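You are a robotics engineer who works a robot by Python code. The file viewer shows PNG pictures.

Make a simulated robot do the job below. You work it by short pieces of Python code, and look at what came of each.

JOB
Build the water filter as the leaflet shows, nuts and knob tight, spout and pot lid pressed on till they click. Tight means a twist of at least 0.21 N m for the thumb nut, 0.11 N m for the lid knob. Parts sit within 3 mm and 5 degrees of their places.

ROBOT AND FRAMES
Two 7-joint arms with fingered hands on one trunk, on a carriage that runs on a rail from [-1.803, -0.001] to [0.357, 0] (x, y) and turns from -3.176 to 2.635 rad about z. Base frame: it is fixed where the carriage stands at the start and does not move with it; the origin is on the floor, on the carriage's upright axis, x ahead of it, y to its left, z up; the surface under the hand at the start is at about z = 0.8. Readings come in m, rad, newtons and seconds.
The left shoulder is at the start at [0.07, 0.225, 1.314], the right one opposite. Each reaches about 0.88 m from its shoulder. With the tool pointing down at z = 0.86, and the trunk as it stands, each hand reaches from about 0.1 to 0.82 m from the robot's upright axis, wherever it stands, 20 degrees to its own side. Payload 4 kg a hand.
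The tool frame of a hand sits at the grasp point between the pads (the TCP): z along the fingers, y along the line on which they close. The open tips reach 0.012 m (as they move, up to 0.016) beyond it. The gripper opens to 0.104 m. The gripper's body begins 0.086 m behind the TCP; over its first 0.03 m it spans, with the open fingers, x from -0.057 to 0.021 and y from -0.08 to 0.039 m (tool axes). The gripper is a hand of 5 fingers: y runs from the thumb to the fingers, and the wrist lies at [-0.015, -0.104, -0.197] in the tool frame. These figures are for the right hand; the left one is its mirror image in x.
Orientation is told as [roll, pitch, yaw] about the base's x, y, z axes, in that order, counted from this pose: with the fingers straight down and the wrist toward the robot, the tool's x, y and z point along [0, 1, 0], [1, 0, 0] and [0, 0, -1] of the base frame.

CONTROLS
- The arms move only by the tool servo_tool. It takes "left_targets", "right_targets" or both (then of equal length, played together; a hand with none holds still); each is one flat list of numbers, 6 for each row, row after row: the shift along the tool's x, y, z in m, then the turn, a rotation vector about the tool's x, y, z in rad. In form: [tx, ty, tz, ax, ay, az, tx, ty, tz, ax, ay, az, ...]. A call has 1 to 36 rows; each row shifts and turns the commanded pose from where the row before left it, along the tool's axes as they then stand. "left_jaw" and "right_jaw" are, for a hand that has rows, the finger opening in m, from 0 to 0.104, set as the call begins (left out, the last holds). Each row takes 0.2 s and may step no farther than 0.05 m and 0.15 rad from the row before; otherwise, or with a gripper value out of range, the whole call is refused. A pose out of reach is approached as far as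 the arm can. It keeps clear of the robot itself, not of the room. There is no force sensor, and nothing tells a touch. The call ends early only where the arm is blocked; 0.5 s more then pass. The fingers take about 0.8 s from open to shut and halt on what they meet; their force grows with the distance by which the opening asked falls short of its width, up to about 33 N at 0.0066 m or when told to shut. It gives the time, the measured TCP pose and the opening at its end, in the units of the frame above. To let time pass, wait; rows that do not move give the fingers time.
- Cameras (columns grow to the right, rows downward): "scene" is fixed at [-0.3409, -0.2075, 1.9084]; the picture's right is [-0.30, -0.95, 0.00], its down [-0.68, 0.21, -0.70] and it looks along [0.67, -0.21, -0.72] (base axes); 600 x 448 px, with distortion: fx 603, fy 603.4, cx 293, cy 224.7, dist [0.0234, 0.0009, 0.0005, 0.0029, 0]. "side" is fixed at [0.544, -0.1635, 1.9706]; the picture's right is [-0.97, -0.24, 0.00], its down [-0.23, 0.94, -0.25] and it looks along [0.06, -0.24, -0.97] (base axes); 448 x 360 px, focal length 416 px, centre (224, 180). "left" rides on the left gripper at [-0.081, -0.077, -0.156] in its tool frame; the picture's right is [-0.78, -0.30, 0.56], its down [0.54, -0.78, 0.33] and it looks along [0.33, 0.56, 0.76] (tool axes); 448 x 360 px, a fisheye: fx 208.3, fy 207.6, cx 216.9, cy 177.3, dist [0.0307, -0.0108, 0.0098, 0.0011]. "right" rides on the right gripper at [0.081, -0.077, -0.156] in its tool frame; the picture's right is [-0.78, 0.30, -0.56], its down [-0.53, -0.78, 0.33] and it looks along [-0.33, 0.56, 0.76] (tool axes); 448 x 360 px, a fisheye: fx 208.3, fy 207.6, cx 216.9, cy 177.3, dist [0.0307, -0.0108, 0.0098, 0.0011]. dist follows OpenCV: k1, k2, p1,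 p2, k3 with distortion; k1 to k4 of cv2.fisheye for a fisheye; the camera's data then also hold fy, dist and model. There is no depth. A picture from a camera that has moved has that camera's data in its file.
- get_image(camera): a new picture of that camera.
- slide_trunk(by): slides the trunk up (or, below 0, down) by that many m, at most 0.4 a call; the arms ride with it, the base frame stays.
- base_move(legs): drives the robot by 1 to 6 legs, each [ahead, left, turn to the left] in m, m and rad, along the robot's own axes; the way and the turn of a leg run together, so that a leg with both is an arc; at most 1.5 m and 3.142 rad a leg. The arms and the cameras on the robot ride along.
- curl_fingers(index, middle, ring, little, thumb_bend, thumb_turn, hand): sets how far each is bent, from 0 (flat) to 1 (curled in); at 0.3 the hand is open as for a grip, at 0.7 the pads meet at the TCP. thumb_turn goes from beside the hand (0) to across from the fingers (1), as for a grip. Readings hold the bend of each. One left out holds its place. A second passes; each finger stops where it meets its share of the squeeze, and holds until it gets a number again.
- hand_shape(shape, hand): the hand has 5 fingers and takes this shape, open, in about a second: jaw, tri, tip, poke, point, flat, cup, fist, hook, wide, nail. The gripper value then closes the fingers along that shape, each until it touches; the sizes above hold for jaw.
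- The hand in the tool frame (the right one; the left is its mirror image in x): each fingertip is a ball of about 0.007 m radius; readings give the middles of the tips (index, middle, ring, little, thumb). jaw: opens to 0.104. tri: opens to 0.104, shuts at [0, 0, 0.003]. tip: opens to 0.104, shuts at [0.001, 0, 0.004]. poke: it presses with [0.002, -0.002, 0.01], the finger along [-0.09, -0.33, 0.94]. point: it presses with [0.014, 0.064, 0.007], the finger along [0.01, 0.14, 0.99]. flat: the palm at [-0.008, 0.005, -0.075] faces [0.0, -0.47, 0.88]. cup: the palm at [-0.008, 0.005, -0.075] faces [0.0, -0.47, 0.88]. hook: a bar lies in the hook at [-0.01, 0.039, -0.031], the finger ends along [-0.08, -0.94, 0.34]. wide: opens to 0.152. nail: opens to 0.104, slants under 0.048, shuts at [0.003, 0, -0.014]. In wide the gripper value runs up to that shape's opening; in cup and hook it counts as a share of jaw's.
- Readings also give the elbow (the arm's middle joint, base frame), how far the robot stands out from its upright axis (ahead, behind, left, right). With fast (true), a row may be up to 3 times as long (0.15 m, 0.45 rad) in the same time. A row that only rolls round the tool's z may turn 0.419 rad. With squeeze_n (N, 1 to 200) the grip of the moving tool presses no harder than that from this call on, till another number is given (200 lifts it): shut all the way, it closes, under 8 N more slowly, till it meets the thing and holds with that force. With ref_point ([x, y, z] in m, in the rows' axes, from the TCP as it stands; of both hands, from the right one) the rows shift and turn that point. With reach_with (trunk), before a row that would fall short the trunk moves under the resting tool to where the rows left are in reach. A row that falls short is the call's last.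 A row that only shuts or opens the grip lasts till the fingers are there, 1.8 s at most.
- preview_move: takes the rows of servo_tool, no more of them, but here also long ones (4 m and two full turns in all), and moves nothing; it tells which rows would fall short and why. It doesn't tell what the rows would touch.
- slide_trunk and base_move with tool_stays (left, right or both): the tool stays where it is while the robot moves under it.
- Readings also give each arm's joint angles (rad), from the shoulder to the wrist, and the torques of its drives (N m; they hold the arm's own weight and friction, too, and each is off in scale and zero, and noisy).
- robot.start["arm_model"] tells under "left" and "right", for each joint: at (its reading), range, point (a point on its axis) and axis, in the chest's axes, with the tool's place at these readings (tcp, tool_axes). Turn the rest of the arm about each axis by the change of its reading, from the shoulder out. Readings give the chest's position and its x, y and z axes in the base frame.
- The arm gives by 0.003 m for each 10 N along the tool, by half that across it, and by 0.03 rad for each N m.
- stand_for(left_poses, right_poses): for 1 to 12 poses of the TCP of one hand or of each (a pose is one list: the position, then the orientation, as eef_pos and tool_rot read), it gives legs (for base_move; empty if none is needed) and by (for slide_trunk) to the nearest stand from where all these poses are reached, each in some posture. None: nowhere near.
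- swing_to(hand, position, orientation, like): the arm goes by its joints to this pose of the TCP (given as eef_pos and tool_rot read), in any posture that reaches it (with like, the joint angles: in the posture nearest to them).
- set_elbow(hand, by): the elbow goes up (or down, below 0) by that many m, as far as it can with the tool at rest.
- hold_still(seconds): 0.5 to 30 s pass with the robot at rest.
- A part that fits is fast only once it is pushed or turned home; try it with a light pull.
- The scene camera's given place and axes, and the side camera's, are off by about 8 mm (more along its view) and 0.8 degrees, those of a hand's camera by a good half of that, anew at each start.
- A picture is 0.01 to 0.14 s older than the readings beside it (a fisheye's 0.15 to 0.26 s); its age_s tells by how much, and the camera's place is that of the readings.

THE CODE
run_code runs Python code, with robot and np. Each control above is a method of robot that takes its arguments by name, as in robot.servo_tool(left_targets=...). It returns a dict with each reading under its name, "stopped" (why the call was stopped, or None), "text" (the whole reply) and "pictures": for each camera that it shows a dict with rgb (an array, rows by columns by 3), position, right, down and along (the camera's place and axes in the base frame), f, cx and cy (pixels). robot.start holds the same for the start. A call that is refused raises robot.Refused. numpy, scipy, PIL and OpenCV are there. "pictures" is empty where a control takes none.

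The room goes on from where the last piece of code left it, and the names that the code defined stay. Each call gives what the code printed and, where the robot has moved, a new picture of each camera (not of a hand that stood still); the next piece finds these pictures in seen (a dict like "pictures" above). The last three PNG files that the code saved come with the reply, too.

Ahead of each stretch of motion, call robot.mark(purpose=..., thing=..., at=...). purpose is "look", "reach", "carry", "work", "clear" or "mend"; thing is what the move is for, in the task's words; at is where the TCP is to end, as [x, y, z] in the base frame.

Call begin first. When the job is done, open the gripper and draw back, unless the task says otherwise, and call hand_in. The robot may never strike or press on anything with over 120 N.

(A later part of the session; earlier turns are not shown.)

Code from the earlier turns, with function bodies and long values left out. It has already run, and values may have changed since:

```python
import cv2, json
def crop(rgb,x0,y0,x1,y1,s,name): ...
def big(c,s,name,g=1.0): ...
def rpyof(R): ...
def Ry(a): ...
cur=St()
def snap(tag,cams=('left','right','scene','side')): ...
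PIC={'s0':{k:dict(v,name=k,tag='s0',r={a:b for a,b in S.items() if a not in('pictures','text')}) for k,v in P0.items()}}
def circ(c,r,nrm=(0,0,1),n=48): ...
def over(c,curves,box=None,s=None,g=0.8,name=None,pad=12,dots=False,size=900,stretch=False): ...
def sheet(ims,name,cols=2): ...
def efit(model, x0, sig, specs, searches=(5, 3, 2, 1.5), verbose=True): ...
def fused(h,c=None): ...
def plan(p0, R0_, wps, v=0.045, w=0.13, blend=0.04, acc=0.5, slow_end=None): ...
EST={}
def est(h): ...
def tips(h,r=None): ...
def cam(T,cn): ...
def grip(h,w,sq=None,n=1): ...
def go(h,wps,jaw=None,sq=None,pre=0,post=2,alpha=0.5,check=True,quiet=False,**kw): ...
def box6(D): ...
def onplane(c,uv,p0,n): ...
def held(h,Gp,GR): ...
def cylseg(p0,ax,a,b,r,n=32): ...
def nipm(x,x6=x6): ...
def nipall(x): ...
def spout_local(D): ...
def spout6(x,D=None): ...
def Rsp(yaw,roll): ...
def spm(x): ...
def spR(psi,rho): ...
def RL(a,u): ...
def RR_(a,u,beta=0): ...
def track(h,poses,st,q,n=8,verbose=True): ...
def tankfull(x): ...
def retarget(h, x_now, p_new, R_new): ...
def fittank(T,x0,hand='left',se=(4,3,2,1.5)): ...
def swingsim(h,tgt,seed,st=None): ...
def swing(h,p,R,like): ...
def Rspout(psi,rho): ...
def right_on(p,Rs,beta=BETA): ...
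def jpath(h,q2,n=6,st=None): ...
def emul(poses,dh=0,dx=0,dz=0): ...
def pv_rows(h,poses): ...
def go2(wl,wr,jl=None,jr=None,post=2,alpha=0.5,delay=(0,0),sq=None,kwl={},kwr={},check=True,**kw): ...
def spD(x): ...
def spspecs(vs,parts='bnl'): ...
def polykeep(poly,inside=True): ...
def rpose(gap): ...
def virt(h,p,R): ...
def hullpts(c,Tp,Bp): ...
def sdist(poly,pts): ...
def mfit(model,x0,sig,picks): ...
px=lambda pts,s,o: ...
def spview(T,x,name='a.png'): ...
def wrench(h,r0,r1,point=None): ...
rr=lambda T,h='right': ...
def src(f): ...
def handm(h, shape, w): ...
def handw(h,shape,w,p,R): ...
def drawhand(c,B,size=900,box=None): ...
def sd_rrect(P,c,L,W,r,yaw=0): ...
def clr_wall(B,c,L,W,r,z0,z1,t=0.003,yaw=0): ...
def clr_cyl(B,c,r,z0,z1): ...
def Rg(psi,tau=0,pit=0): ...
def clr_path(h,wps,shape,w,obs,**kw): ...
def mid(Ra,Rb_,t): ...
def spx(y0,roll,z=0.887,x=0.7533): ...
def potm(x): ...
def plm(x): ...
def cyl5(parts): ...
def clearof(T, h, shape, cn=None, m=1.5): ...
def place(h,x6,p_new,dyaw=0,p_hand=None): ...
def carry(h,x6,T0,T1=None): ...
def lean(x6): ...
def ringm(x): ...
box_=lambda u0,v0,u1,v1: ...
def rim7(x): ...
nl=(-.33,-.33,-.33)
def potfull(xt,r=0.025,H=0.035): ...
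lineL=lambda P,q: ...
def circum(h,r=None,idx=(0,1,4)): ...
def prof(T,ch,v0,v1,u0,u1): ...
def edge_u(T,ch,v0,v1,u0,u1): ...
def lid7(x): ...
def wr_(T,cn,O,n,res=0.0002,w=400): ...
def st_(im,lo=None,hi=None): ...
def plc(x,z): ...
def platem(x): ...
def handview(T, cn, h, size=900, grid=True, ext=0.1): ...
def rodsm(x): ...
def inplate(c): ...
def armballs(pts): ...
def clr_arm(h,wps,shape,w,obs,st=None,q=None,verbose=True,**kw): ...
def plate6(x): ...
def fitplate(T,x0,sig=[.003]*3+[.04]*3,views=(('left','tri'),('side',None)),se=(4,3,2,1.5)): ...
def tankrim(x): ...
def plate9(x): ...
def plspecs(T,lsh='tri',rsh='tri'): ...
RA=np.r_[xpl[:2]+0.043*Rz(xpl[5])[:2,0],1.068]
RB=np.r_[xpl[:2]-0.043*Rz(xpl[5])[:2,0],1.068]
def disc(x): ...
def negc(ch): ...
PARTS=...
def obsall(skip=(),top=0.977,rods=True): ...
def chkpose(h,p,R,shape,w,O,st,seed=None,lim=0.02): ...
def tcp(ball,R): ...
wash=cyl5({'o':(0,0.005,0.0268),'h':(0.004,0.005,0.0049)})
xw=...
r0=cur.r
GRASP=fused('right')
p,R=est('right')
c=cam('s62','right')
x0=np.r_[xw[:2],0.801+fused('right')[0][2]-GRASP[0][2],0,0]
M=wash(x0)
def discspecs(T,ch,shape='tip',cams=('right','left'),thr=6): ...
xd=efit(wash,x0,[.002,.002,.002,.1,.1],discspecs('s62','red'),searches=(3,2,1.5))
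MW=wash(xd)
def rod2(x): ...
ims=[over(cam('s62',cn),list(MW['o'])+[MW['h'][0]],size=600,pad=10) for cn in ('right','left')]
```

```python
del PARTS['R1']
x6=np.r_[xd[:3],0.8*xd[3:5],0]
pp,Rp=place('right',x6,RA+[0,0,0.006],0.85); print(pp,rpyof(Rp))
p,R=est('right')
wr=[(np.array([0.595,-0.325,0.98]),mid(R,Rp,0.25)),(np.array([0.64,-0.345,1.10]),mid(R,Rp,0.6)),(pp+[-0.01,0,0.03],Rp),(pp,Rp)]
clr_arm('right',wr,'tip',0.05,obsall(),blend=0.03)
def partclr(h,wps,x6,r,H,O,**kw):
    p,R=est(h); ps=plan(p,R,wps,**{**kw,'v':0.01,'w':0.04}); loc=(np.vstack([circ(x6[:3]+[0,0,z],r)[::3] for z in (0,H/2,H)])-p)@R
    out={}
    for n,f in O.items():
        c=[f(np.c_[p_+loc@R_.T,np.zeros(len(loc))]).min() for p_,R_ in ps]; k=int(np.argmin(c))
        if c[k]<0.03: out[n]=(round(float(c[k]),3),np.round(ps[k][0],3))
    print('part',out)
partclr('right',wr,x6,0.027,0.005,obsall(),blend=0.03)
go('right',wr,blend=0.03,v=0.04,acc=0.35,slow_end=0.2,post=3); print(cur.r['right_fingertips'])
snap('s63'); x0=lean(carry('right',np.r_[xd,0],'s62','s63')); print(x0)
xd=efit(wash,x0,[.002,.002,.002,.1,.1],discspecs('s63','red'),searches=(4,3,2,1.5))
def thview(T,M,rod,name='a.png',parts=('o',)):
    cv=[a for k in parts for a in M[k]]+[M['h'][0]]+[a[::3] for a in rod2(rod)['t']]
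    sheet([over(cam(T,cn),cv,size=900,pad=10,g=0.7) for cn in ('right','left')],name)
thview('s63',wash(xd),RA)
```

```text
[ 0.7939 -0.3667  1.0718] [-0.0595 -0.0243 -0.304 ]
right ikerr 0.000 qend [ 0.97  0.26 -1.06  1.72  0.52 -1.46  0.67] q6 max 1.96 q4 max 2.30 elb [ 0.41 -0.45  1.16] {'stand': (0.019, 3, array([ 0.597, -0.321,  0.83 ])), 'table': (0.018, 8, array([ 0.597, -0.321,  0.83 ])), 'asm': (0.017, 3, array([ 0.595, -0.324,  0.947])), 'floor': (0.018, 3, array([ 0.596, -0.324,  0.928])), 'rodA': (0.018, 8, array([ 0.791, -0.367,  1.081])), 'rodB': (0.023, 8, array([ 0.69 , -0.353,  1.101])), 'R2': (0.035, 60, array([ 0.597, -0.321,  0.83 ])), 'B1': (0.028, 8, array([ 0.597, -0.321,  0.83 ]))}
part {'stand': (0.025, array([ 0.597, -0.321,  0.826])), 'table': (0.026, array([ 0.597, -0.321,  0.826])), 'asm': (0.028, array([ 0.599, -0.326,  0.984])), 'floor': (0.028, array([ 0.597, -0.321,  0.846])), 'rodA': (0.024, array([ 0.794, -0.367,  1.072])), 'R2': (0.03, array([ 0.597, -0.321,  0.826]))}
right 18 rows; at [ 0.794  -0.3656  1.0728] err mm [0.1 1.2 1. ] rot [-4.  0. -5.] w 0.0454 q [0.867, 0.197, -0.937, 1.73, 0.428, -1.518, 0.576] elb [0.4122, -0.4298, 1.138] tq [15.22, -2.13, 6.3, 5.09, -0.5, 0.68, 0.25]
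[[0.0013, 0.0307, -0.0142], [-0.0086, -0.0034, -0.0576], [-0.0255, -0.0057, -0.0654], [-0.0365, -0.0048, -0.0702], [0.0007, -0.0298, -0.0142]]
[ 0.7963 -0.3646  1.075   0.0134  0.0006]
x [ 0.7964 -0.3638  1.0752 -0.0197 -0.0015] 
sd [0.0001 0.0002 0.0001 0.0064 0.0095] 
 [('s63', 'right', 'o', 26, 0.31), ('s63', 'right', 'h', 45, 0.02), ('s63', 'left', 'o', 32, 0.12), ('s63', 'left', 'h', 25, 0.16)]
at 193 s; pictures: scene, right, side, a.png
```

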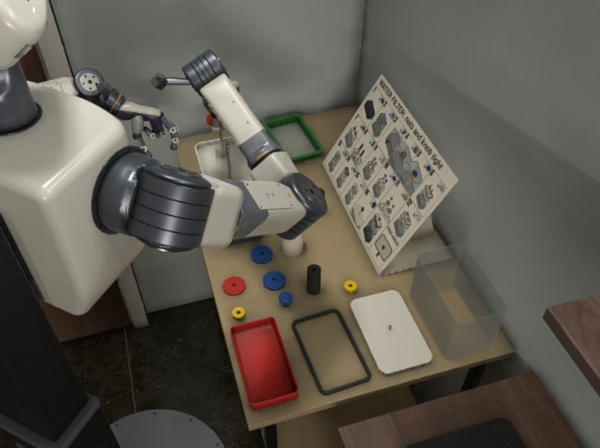

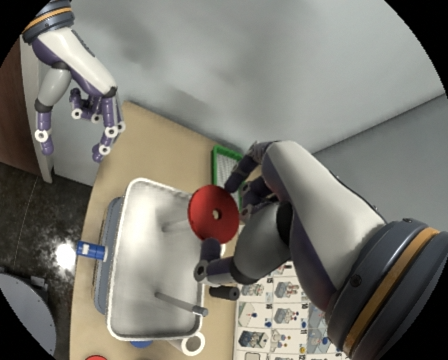

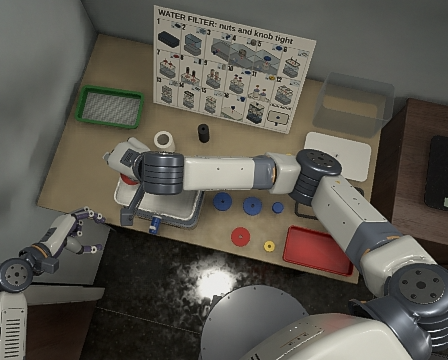

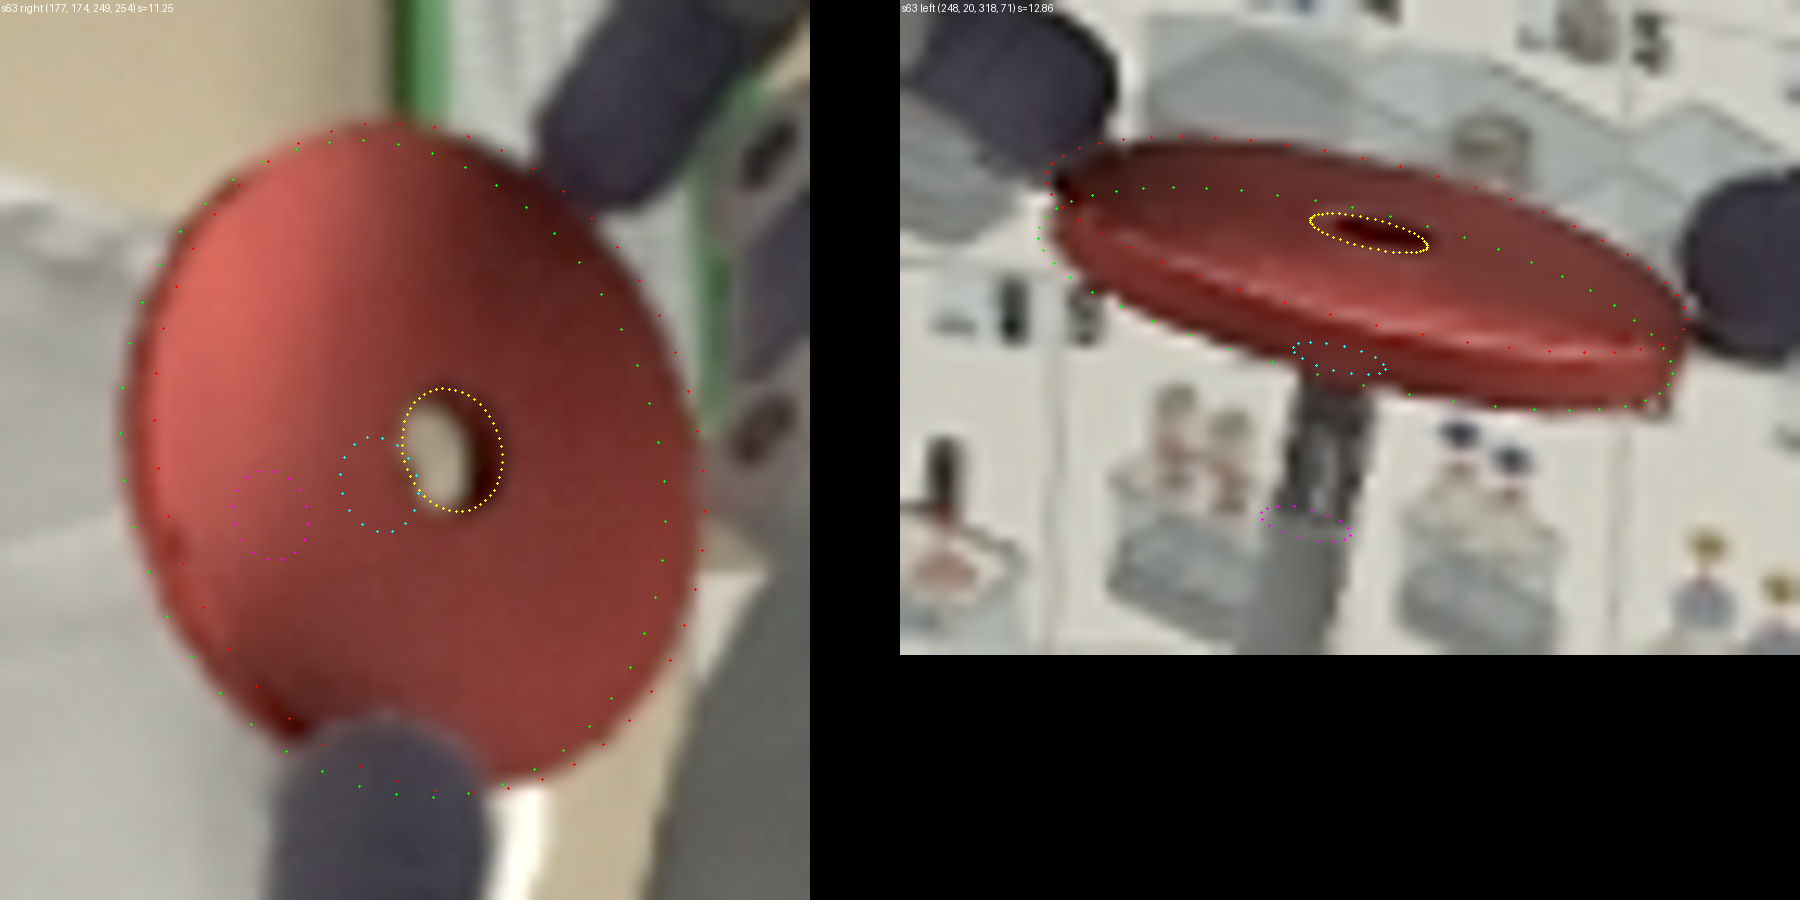

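```python
def rodfit(T,rod,M=None,zlo=0.9646,zhi=1.066,shape='tip',cams=('right','left'),parts=('o',),sig=0.0012,verbose=True):
    m=lambda x:{'s':(circ((x[0],x[1],zhi),0.004),circ((x[0],x[1],zlo),0.004))}
    sp=[]
    for cn in cams:
        c=cam(T,cn); k1=clearof(T,'right',shape,cn=cn,m=3)
        hs=[np.float32(hullpts(c,*M[k])) for k in parts] if M else []
        kp=lambda P,q,k1=k1,hs=hs:k1(P,q)&np.array([all(cv2.pointPolygonTest(h_,(float(a),float(b)),True)<-2.5 for h_ in hs) for a,b in q])&(P[:,2]<zhi-1e-4)
        sp.append((c,'s','sil',nl,4,kp))
    x=efit(m,rod[:2],[sig,sig],sp,searches=(2,1.5,1.2),verbose=verbose); return np.r_[x,rod[2]]
ra=rodfit('s63',RA,wash(xd)); print('offset mm',1000*(xd[:3]-ra))
rb=rodfit('s63',RB,wash(xd))
sheet([over(cam('s63',cn),[a[::3] for P in (ra,rb) for k in 'ts' for a in rod2(P)[k]],size=900,pad=10,g=0.7) for cn in ('right','left')],'a.png')
```

```text
x [ 0.7961 -0.3654] 
sd [0.0002 0.0002] 
 [('s63', 'right', 's', 26, 0.26), ('s63', 'left', 's', 49, 0.17)]
offset mm [0.3352 1.5143 7.2358]
x [ 0.7099 -0.3649] 
sd [0.0001 0.0002] 
 [('s63', 'right', 's', 64, 0.12), ('s63', 'left', 's', 58, 0.13)]
at 193 s; pictures: a.png
```

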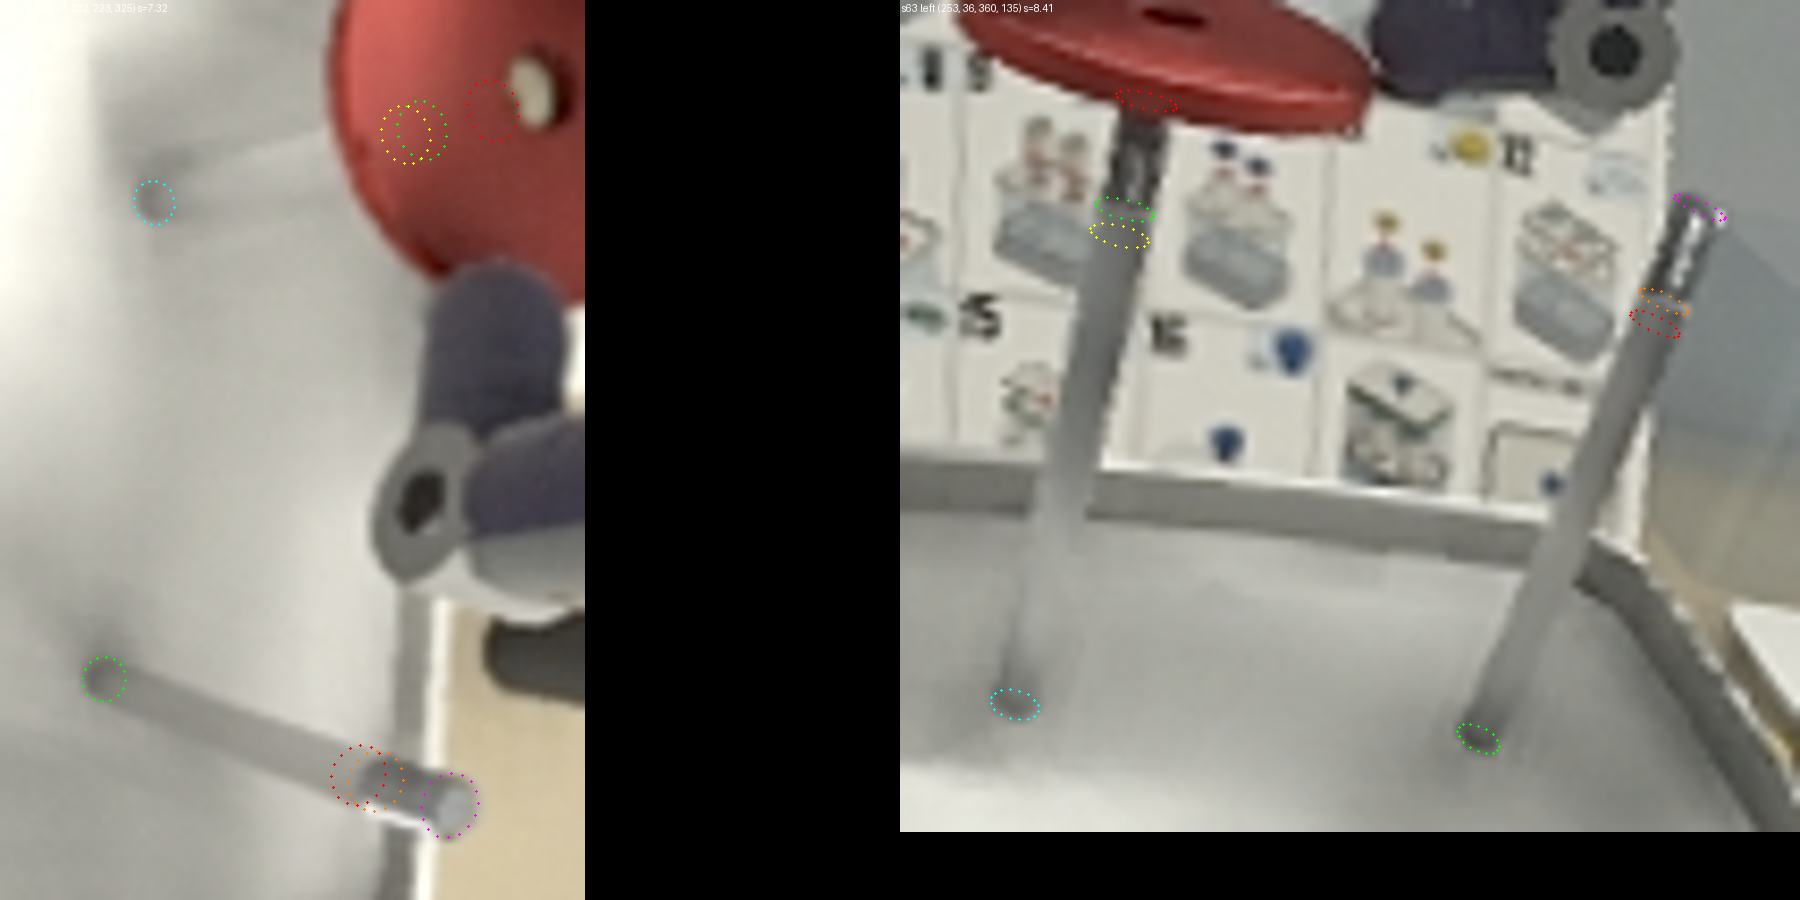

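```python
RA=np.r_[0.5*(RA[:2]+ra[:2]),1.068]; RB=np.r_[0.5*(RB[:2]+rb[:2]),1.068]
p,R=est('right'); d=np.r_[ra[:2]-xd[:2],0]; r0=cur.r
go('right',[(p+d+[0,0,-0.004],R),(p+d+[0,0,-0.0095],R)],v=0.004,blend=0,alpha=0,post=3); print(cur.r['right_fingertips'],wrench('right',r0,cur.r))
snap('s64'); x0=lean(carry('right',np.r_[xd,0],'s63','s64')); print(x0)
xd=efit(wash,x0,[.002,.002,.002,.1,.1],discspecs('s64','red'),searches=(3,2,1.5))
ra=rodfit('s64',RA,wash(xd)); print('offset mm',1000*(xd[:3]-ra))
thview('s64',wash(xd),ra)
```

```text
right 7 rows; at [ 0.7936 -0.3669  1.0633] err mm [-0.   0.8  0.6] rot [-1.  1. -3.] w 0.0454 q [0.852, 0.204, -0.941, 1.723, 0.419, -1.496, 0.572] elb [0.4089, -0.4288, 1.1346] tq [15.45, -2.3, 6.59, 5.05, -0.44, 0.62, 0.21]
[[0.0013, 0.0307, -0.0142], [-0.0086, -0.0034, -0.0576], [-0.0255, -0.0057, -0.0654], [-0.0365, -0.0048, -0.0702], [0.0007, -0.0298, -0.0142]] [-0.28 -0.23  0.65  0.07  0.09  0.06]
[ 0.796  -0.3652  1.0658 -0.0192 -0.0008]
x [ 0.796  -0.3652  1.0662 -0.015  -0.0034] 
sd [0.0001 0.0002 0.0002 0.0071 0.0108] 
 [('s64', 'right', 'o', 24, 0.32), ('s64', 'right', 'h', 48, 0.09), ('s64', 'left', 'o', 31, 0.14), ('s64', 'left', 'h', 31, 0.41)]
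x [ 0.796  -0.3648] 
sd [0.0002 0.0003] 
 [('s64', 'right', 's', 25, 0.11), ('s64', 'left', 's', 46, 0.23)]
offset mm [-0.0653 -0.3745 -1.7547]
at 194 s; pictures: scene, right, side, a.png
```

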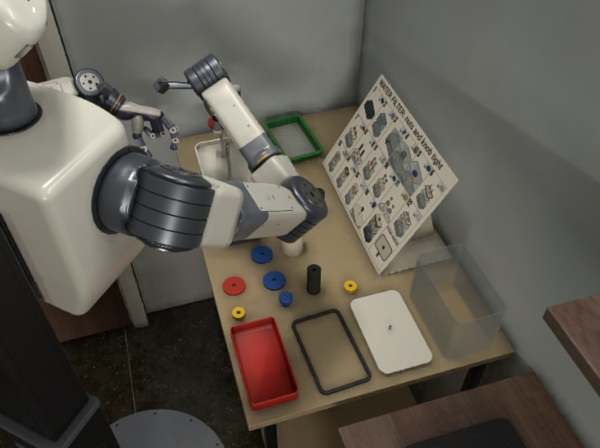

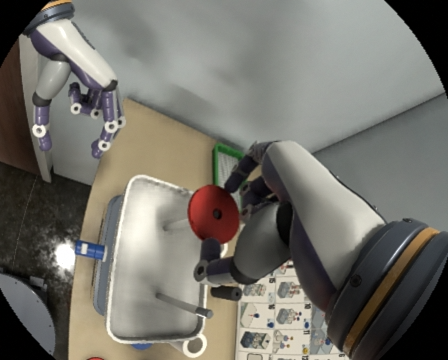

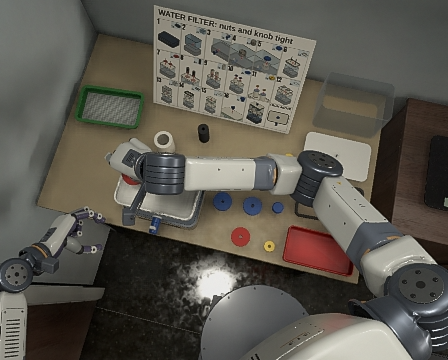

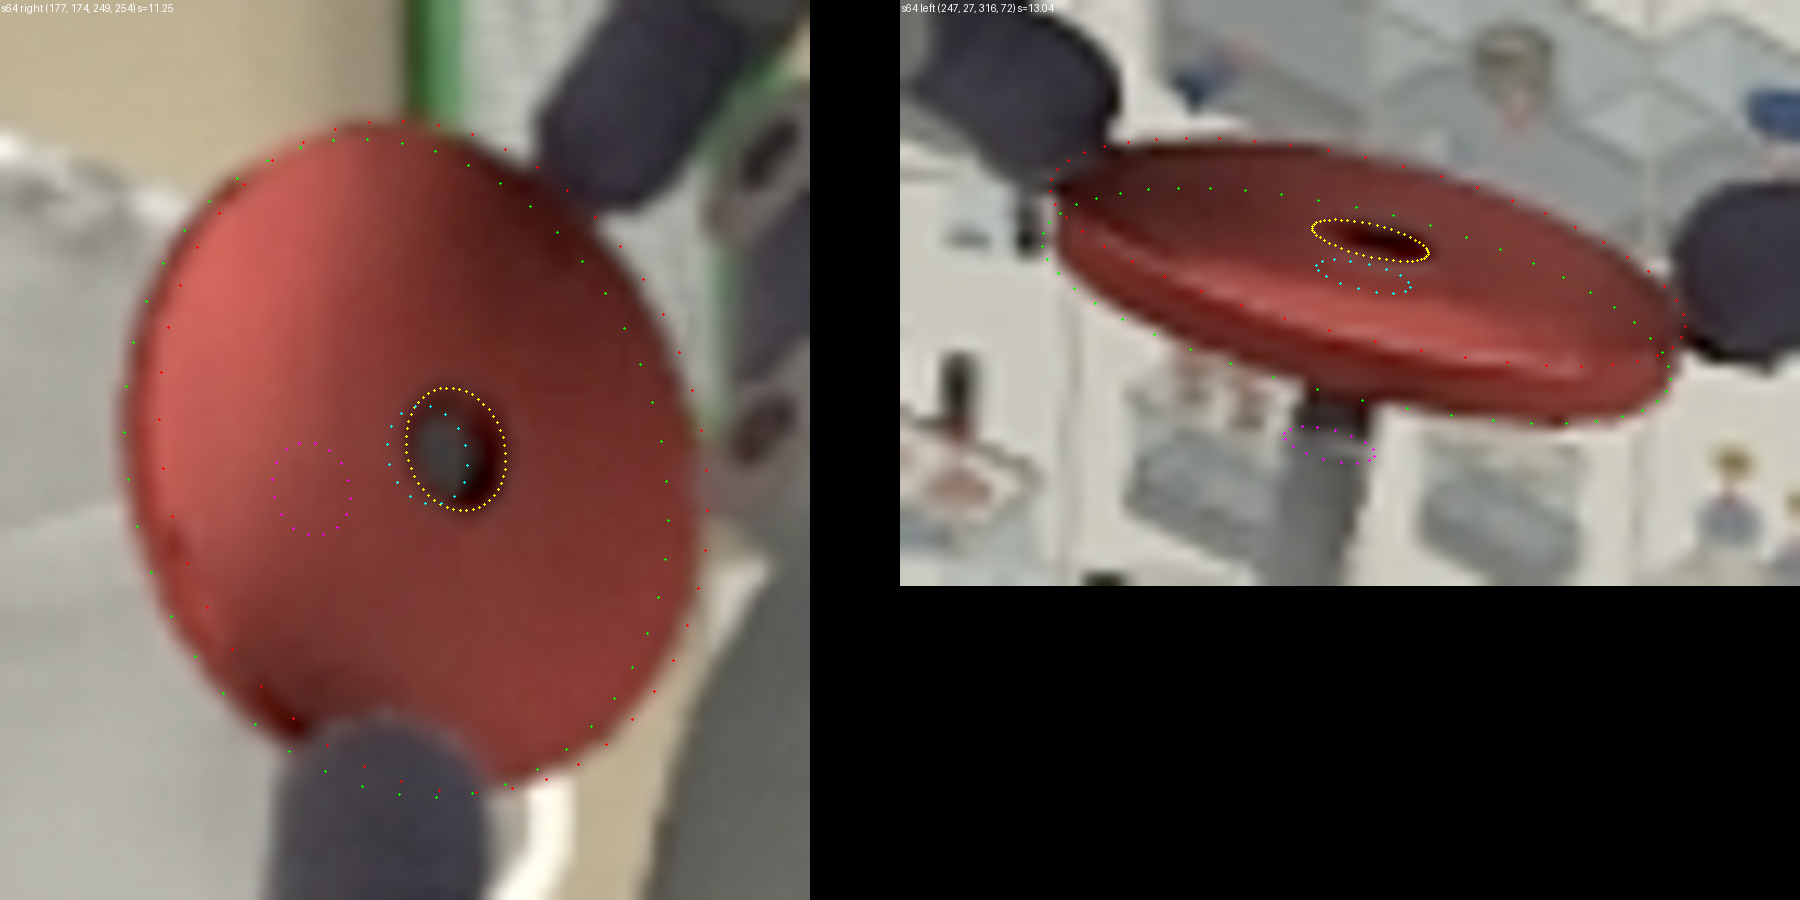

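```python
def slide_path(xd,rod,tau_end=0.36,z_end=0.986,H=0.005):
    p,R=est('right'); pm,Rm=fused('right'); ctr=xd[:3]+[0,0,H/2]; loc=Rm.T@(ctr-pm); bias=p-pm
    psi=rpyof(R)[2]; u=R.T@np.array([0,0,1.]); t0=np.arctan2(u[0],-u[2]); print('tilt now',t0,'centre in tool',loc)
    out=[]
    for z,f in ((ctr[2]-0.008,0.0),(ctr[2]-0.03,0.65),(ctr[2]-0.055,1.0),(z_end,1.0)):
        R_=R@Ry(f*(tau_end-t0)); out.append((np.r_[rod[:2],z]-R_@loc+bias,R_))
    return out
wr=slide_path(xd,ra)
clr_arm('right',wr,'tip',0.05,obsall(),blend=0.008)
go('right',wr,blend=0.008,v=0.015,w=0.08,alpha=0,post=2); print(cur.r['right_fingertips'],wrench('right',r0,cur.r))
snap('s65'); big(cam('s65','right'),2.5,'a.png'); crop(PIC['s65']['left']['rgb'],200,20,380,170,6,'b.png')
```

```text
tilt now -0.06117921268210626 centre in tool [ 0.002   0.0019 -0.0055]
right ikerr 0.000 qend [ 0.82  0.39 -1.07  1.56  0.81 -0.94  0.64] q6 max 1.45 q4 max 1.71 elb [ 0.35 -0.46  1.13] {'asm': (0.015, 7, array([ 0.794, -0.365,  0.98 ])), 'floor': (0.004, 60, array([ 0.794, -0.365,  0.98 ])), 'rodA': (0.003, 14, array([ 0.794, -0.366,  1.035])), 'rodB': (0.014, 72, array([ 0.794, -0.365,  0.98 ]))}
right 11 rows; at [ 0.7951 -0.3645  0.9803] err mm [0.7 0.5 0.8] rot [-0. -4. -1.] w 0.0453 q [0.641, 0.278, -0.798, 1.573, 0.703, -1.084, 0.461] elb [0.3527, -0.4116, 1.0891] tq [12.57, -1.94, 4.49, 5.72, 0.14, 0.56, 0.18]
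[[0.0013, 0.0307, -0.0142], [-0.0086, -0.0034, -0.0576], [-0.0255, -0.0057, -0.0654], [-0.0365, -0.0048, -0.0702], [0.0007, -0.0298, -0.0142]] [-1.92  3.24 -2.    0.01 -0.42  0.06]
at 196 s; pictures: scene, right, side, a.png, b.png
```

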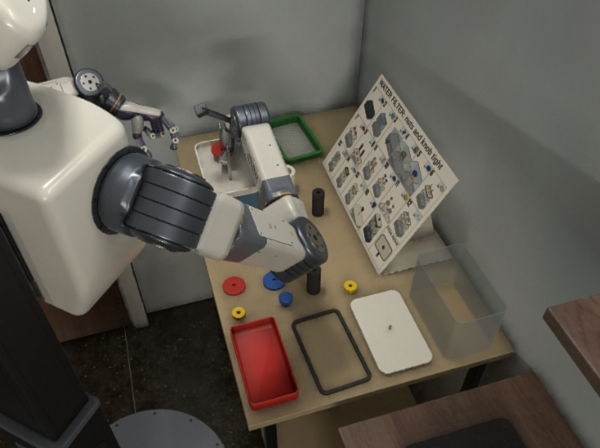

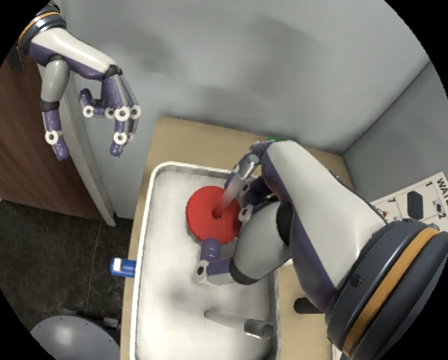

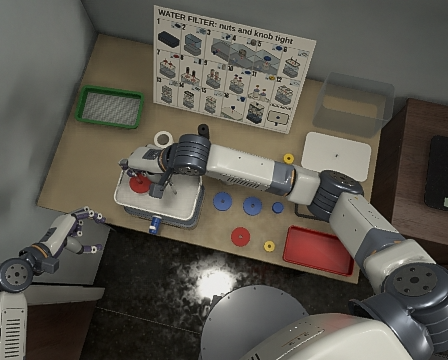

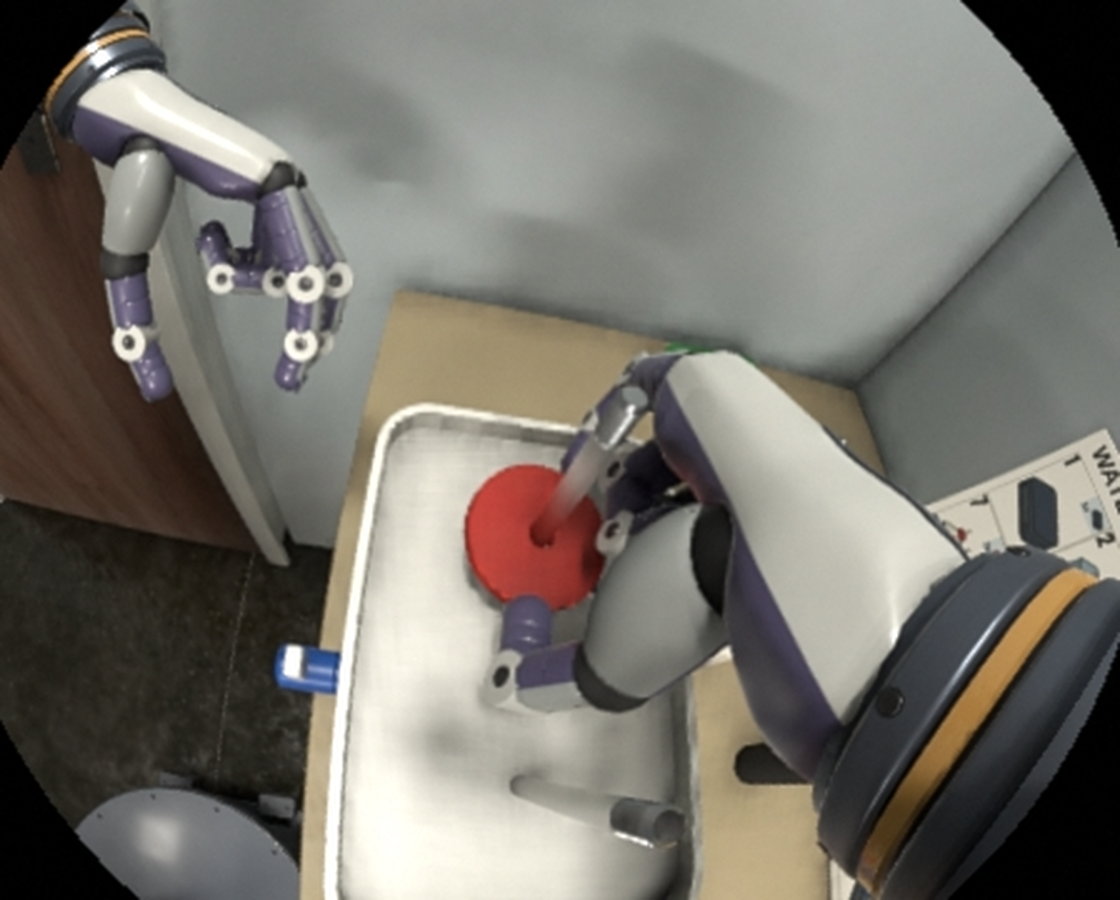

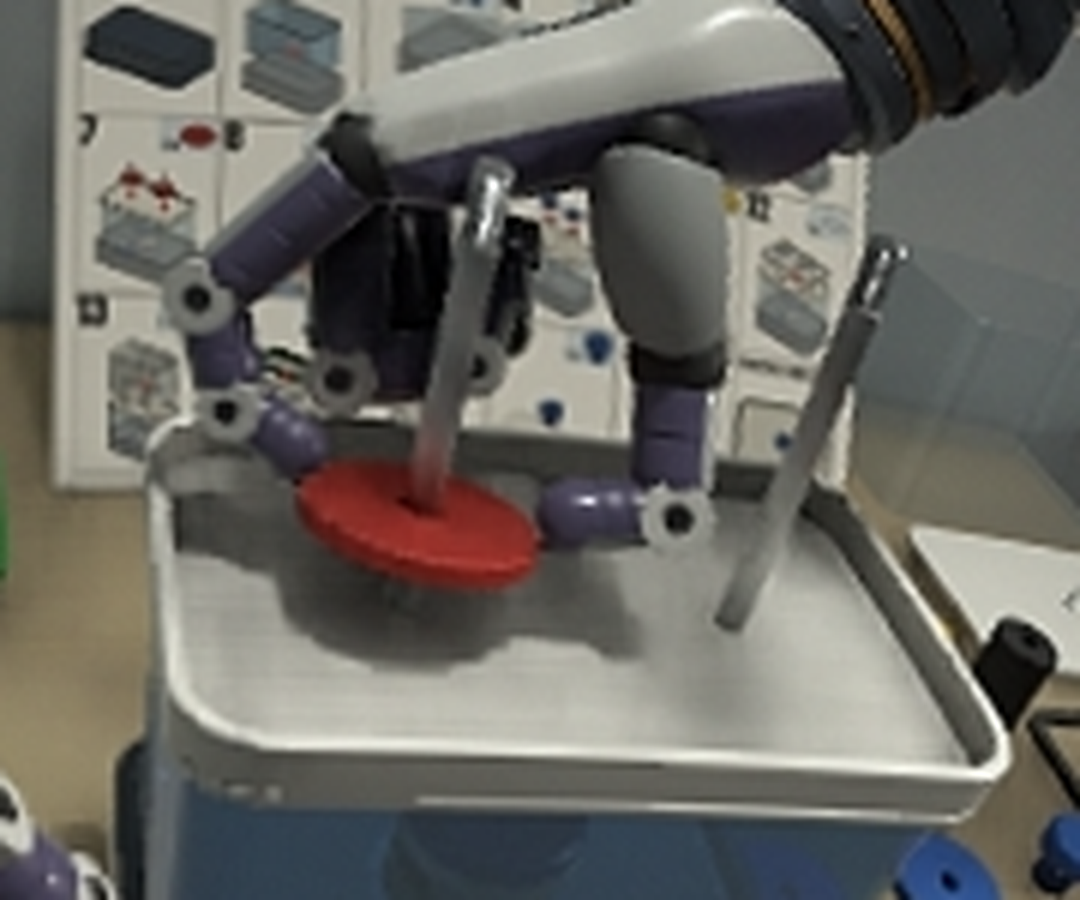

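```python
_hm=handm
def handm(h,shape,w):
    if shape!='nail': return _hm(h,shape,w)
    B=_hm('right','tip',w)
    def seg(a,b,ra,rb,n): return [np.r_[(1-t)*np.array(a)+t*np.array(b),(1-t)*ra+t*rb] for t in np.linspace(0,1,n)]
    zt_=np.interp(w,[0.048,0.053,0.062,0.104],[-0.014,-0.0105,-0.004,0.002])
    B[0:4]=seg([0.012,0.025,-0.075],[0.005,w/2+0.031,-0.043],0.0105,0.009,4)
    B[4:9]=seg([0.005,w/2+0.031,-0.043],[0.001,w/2+0.023,-0.021],0.009,0.008,3)[:2]+seg([0.001,w/2+0.023,-0.021],[0,w/2+0.007,zt_],0.008,0.007,3)
    B[60:64]=seg([0,-w/2-0.008,zt_],[0,-w/2-0.031,-0.015],0.007,0.009,4); B[64:68]=seg([0,-w/2-0.031,-0.015],[0.002,-w/2-0.022,-0.06],0.009,0.014,4); B[68:72]=seg([0.002,-w/2-0.022,-0.06],[0.004,-0.035,-0.1],0.014,0.018,4)
    if h=='left': B[:,0]*=-1
    return B
p,R=est('right')
go('right',[(p-[0,0,0.007],R)],v=0.007,alpha=0,post=1)
p,R=est('right')
Rw=Rg(-0.7,0.0); pw=np.r_[PARTS['R2'][:2],0.812]
wr=[(p+[0,-0.002,0.115],R),(np.array([0.62,-0.345,1.10]),mid(R,Rw,0.6)),(pw+[0.005,0,0.16],Rw),(pw,Rw)]
clr_arm('right',wr,'nail',0.054,obsall(skip=('R2',)),blend=0.03)
robot.mark(purpose='clear',thing='first red washer',at=[float(a) for a in wr[0][0]])
grip('right',0.054,n=1)
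robot.mark(purpose='reach',thing='second red washer',at=[float(pw[0]),float(pw[1]),0.798])
go('right',wr,blend=0.03,acc=0.4,slow_end=0.25,post=3)
snap('s66'); c=cam('s66','right')
xw=efit(disc,np.r_[PARTS['R2'][:2],0.8053,0.0268,0.0048,0.8035],[.003,.003,1e-3,1e-5,1e-5,1e-5],discspecs('s66','red','nail'),searches=(4,3,2,1.5))
sheet([over(c,[disc(xw)['o'][0]]+[t[None] for t in tips('right')[[0,4]]],size=800,pad=25),over(cam('s66','left'),[circ((*RA[:2],0.9696),0.0268),circ((*RA[:2],0.9646),0.0268)],size=800,pad=25)],'a.png')
```

```text
right 3 rows; at [ 0.7943 -0.3654  0.9729] err mm [-0.1 -0.4  0.4] rot [-2. -1. -1.] w 0.0453 q [0.632, 0.276, -0.801, 1.56, 0.7, -1.072, 0.454] elb [0.3533, -0.4108, 1.0858] tq [12.86, -2.18, 4.7, 6.03, 0.17, 0.69, 0.18]
right ikerr 0.000 qend [ 0.02  0.63 -1.03  2.02 -0.27 -1.17  1.19] q6 max 1.63 q4 max 2.46 elb [ 0.14 -0.36  1.06] {'table': (0.013, 8, array([ 0.526, -0.318,  0.812])), 'asm': (0.018, 30, array([ 0.794, -0.365,  0.982])), 'floor': (0.019, 60, array([ 0.794, -0.365,  0.982])), 'rodA': (0.004, 55, array([ 0.794, -0.365,  0.982])), 'rodB': (0.013, 67, array([ 0.794, -0.366,  1.002])), 'B1': (0.037, 6, array([ 0.526, -0.318,  0.812])), 'N1': (0.028, 63, array([ 0.526, -0.318,  0.812]))}
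right grip w 0.0541 tips [[-0.0005, 0.0339, -0.0088], [-0.0098, -0.0039, -0.0502], [-0.0243, -0.0067, -0.0588], [-0.0369, -0.0081, -0.066], [-0.0002, -0.0362, -0.0096]] bend [0.55, 0.95, 0.97, 1.0, 0.38, 1.0] pos [0.7941, -0.3632, 0.973] None
right 19 rows; at [ 0.5263 -0.3181  0.8129] err mm [ 0.1 -0.5  0.9] rot [5. 2. 2.] w 0.0544 q [0.096, 0.672, -1.126, 2.025, -0.248, -1.192, 1.26] elb [0.1477, -0.3808, 1.0665] tq [4.14, 3.17, 4.06, 6.94, -0.6, 0.24, 0.21]
x [ 0.5259 -0.3186  0.805   0.0268  0.0048  0.8035] 
sd [0.0001 0.0002 0.0002 0.     0.     0.    ] 
 [('s66', 'right', 'o', 43, 0.07), ('s66', 'right', 'h', 48, 0.32), ('s66', 'left', 'o', 44, 0.26), ('s66', 'left', 'h', 48, 0.23)]
at 202 s; pictures: scene, right, side, a.png
```

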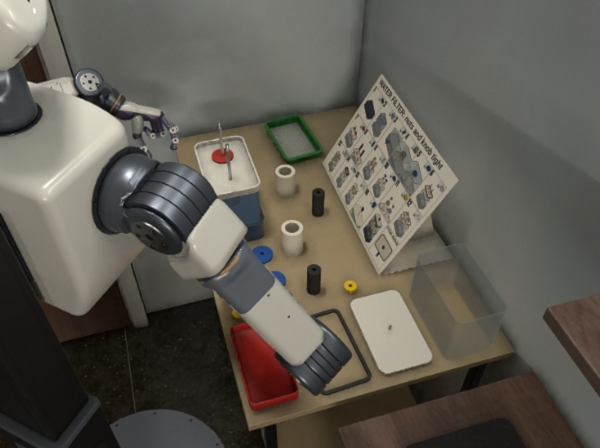

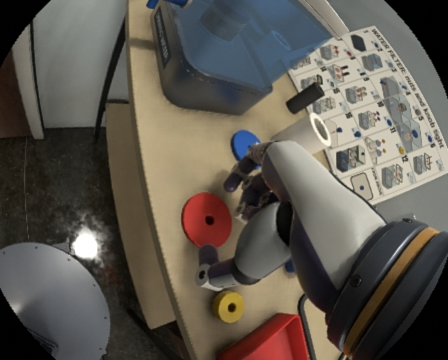

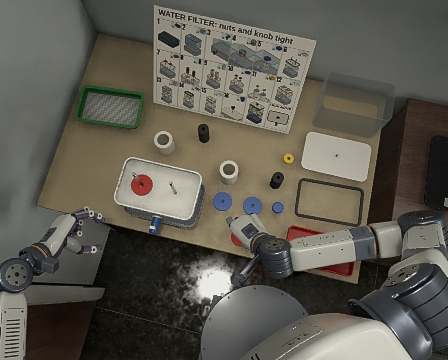

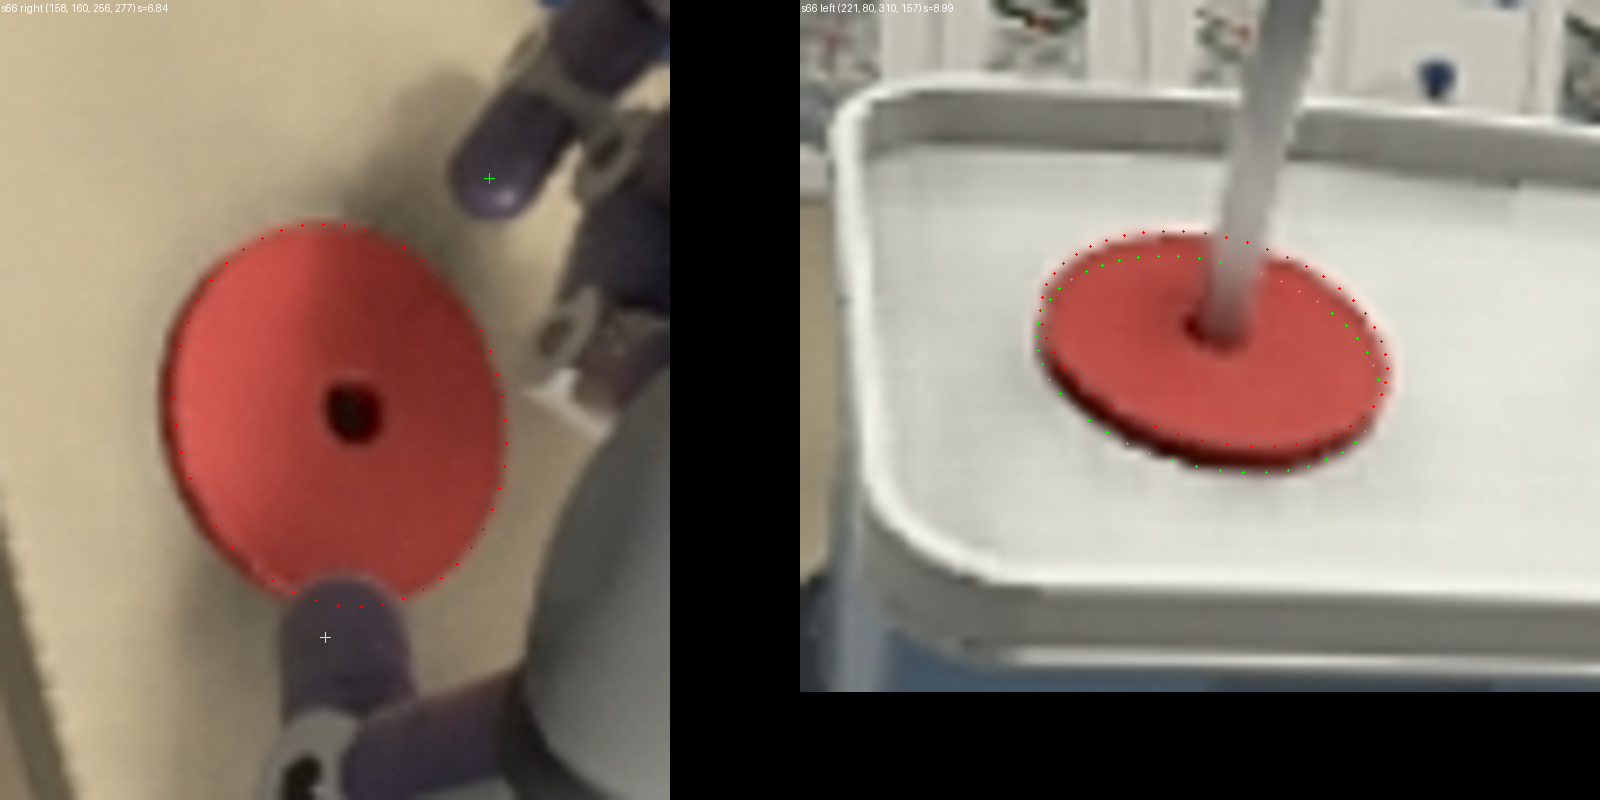

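```python
def nailpick(xy,Rw,zc=0.796,sq=6,lift=0.024,h='right'):
    pm,Rm=fused(h); EST[h]=(pm,Rm); r0=cur.r
    ft=np.array(cur.r[h+'_fingertips']); off=Rw@((ft[0]+ft[4])/2)*0.5
    go(h,[(np.r_[xy-off[:2],zc+0.008],Rw),(np.r_[xy-off[:2],zc],Rw)],v=0.006,blend=0,alpha=0,post=1); print(wrench(h,r0,cur.r))
    grip(h,0.0,sq=sq,n=4)
    return fused(h)
GRASP=nailpick(xw[:2],Rw)
assert 0.044<cur.r['right_gripper_width']<0.052
robot.mark(purpose='carry',thing='second red washer',at=[float(RB[0]),float(RB[1]),0.975])
p,R=est('right'); go('right',[(p+[0,0,0.024],R)],v=0.008,acc=1,post=2); print(cur.r['right_fingertips'])
snap('s67'); x0=np.r_[xw[:2],0.801+fused('right')[0][2]-GRASP[0][2],0,0]; print(x0)
xd=efit(wash,x0,[.002,.002,.002,.1,.1],discspecs('s67','red','nail'),searches=(3,2,1.5)); MW=wash(xd)
sheet([over(cam('s67',cn),list(MW['o'])+[MW['h'][0]],size=700,pad=10) for cn in ('right','left')],'a.png')
```

```text
right 5 rows; at [ 0.5263 -0.3174  0.7983] err mm [0.2 1.3 2.3] rot [-8. -6.  1.] w 0.0534 q [0.091, 0.66, -1.143, 1.974, -0.29, -1.157, 1.293] elb [0.1469, -0.3766, 1.068] tq [2.51, 2.59, 2.56, 4.52, 0.03, 0.52, 0.21]
[ 3.15  0.96 -9.49 -0.06 -0.02  0.01]
right grip w 0.0499 tips [[0.001, 0.0311, -0.0121], [-0.0085, -0.004, -0.0536], [-0.0251, -0.0064, -0.0606], [-0.0358, -0.0068, -0.0674], [0.0004, -0.0311, -0.0145]] bend [0.59, 0.97, 0.99, 1.0, 0.39, 1.0] pos [0.5257, -0.3163, 0.7963] None
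right 5 rows; at [ 0.5264 -0.3178  0.8195] err mm [ 0.3  0.9 -0.5] rot [-8. -4.  2.] w 0.0465 q [0.096, 0.675, -1.129, 2.046, -0.26, -1.211, 1.262] elb [0.1431, -0.3809, 1.0714] tq [4.79, 3.09, 3.82, 7.05, -0.61, 0.23, 0.15]
[[0.0011, 0.0307, -0.0132], [-0.0093, -0.0021, -0.0576], [-0.0253, -0.0044, -0.0643], [-0.0374, -0.0052, -0.0696], [0.0004, -0.0311, -0.0145]]
[ 0.5259 -0.3186  0.825   0.      0.    ]
x [ 0.5267 -0.3182  0.8215  0.0508  0.0455] 
sd [0.0001 0.0003 0.0003 0.0205 0.0152] 
 [('s67', 'right', 'o', 27, 0.08), ('s67', 'right', 'h', 48, 0.55), ('s67', 'left', 'o', 33, 0.17), ('s67', 'left', 'h', 39, 0.23)]
at 206 s; pictures: scene, right, side, a.png
```

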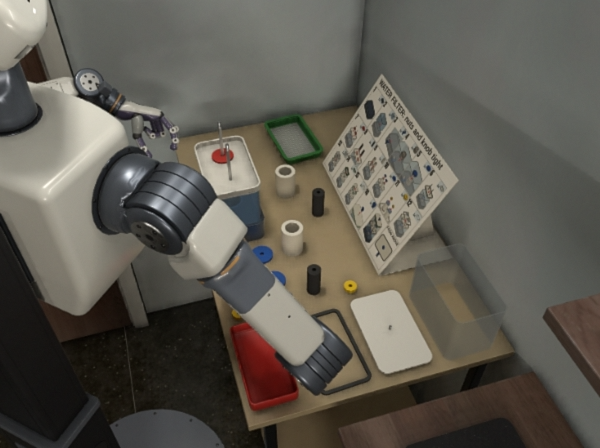

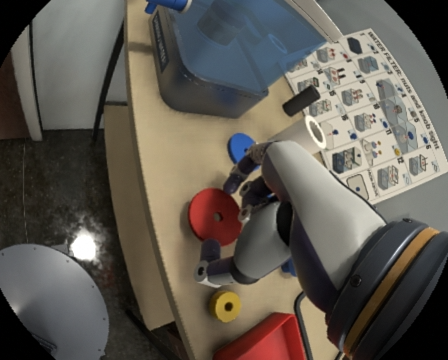

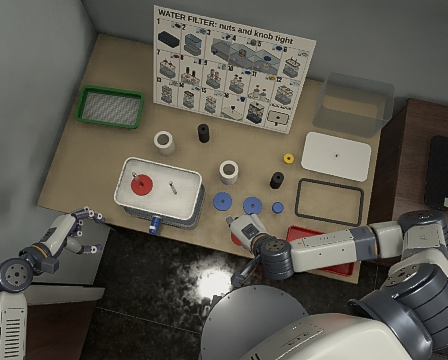

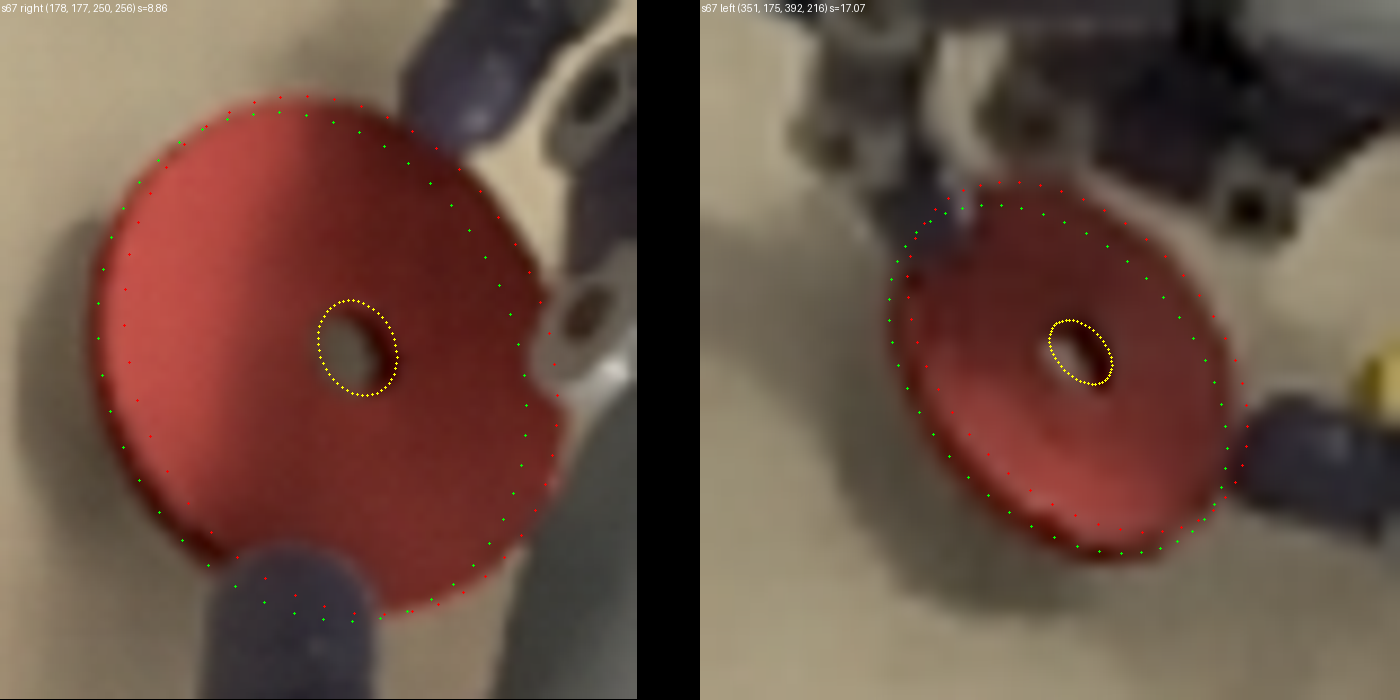

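```python
del PARTS['R2']
x6=np.r_[xd[:3],0.6*xd[3:5],0]
pp,Rp=place('right',x6,RB+[0,-0.001,0.005],0.35); print(pp,rpyof(Rp))
p,R=est('right')
wr=[(np.array([0.55,-0.325,0.97]),mid(R,Rp,0.4)),(np.array([0.61,-0.345,1.10]),mid(R,Rp,0.8)),(pp+[-0.01,0,0.03],Rp),(pp,Rp)]
clr_arm('right',wr,'nail',0.046,obsall(),blend=0.03); partclr('right',wr,x6,0.027,0.005,obsall(),blend=0.03)
go('right',wr,blend=0.03,v=0.04,acc=0.35,slow_end=0.2,post=3); print(cur.r['right_fingertips'])
snap('s68'); x0=lean(carry('right',np.r_[xd,0],'s67','s68')); print(x0)
xd=efit(wash,x0,[.002,.002,.002,.1,.1],discspecs('s68','red','nail'),searches=(4,3,2,1.5))
rb=rodfit('s68',RB,wash(xd),shape='nail'); print('offset mm',1000*(xd[:3]-rb))
thview('s68',wash(xd),rb)
```

```text
[ 0.7097 -0.3658  1.071 ] [-0.0092 -0.0483 -0.3483]
right ikerr 0.000 qend [ 1.07  0.55 -1.27  2.05  0.62 -1.39  0.98] q6 max 1.70 q4 max 2.44 elb [ 0.33 -0.51  1.21] {'table': (0.033, 63, array([ 0.528, -0.319,  0.829])), 'rodB': (0.024, 8, array([ 0.71 , -0.366,  1.071])), 'N1': (0.038, 63, array([ 0.528, -0.319,  0.829]))}
part {'table': (0.024, array([ 0.527, -0.318,  0.825])), 'rodB': (0.023, array([ 0.71 , -0.366,  1.071]))}
right 17 rows; at [ 0.7088 -0.3666  1.0698] err mm [-0.8 -0.8 -1.2] rot [ 1. -1. -5.] w 0.0461 q [0.768, 0.428, -0.927, 2.053, 0.476, -1.548, 0.714] elb [0.3345, -0.4604, 1.1255] tq [12.82, -0.01, 6.8, 4.54, -0.53, 0.69, 0.22]
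[[0.0011, 0.0307, -0.0132], [-0.0093, -0.0021, -0.0576], [-0.0245, -0.0036, -0.0652], [-0.0374, -0.0052, -0.0696], [0.0004, -0.0311, -0.0145]]
[ 0.7092 -0.3668  1.0718  0.0144  0.0227]
x [ 0.7082 -0.3663  1.0731 -0.1285  0.0552] 
sd [0.0002 0.0002 0.0002 0.0138 0.0136] 
 [('s68', 'right', 'o', 27, 0.37), ('s68', 'right', 'h', 48, 0.24), ('s68', 'left', 'o', 38, 0.25), ('s68', 'left', 'h', 31, 0.26)]
x [ 0.7099 -0.3646] 
sd [0.0003 0.0003] 
 [('s68', 'right', 's', 23, 0.79), ('s68', 'left', 's', 47, 0.15)]
offset mm [-1.7342 -1.6491  5.0519]
at 210 s; pictures: scene, right, side, a.png
```

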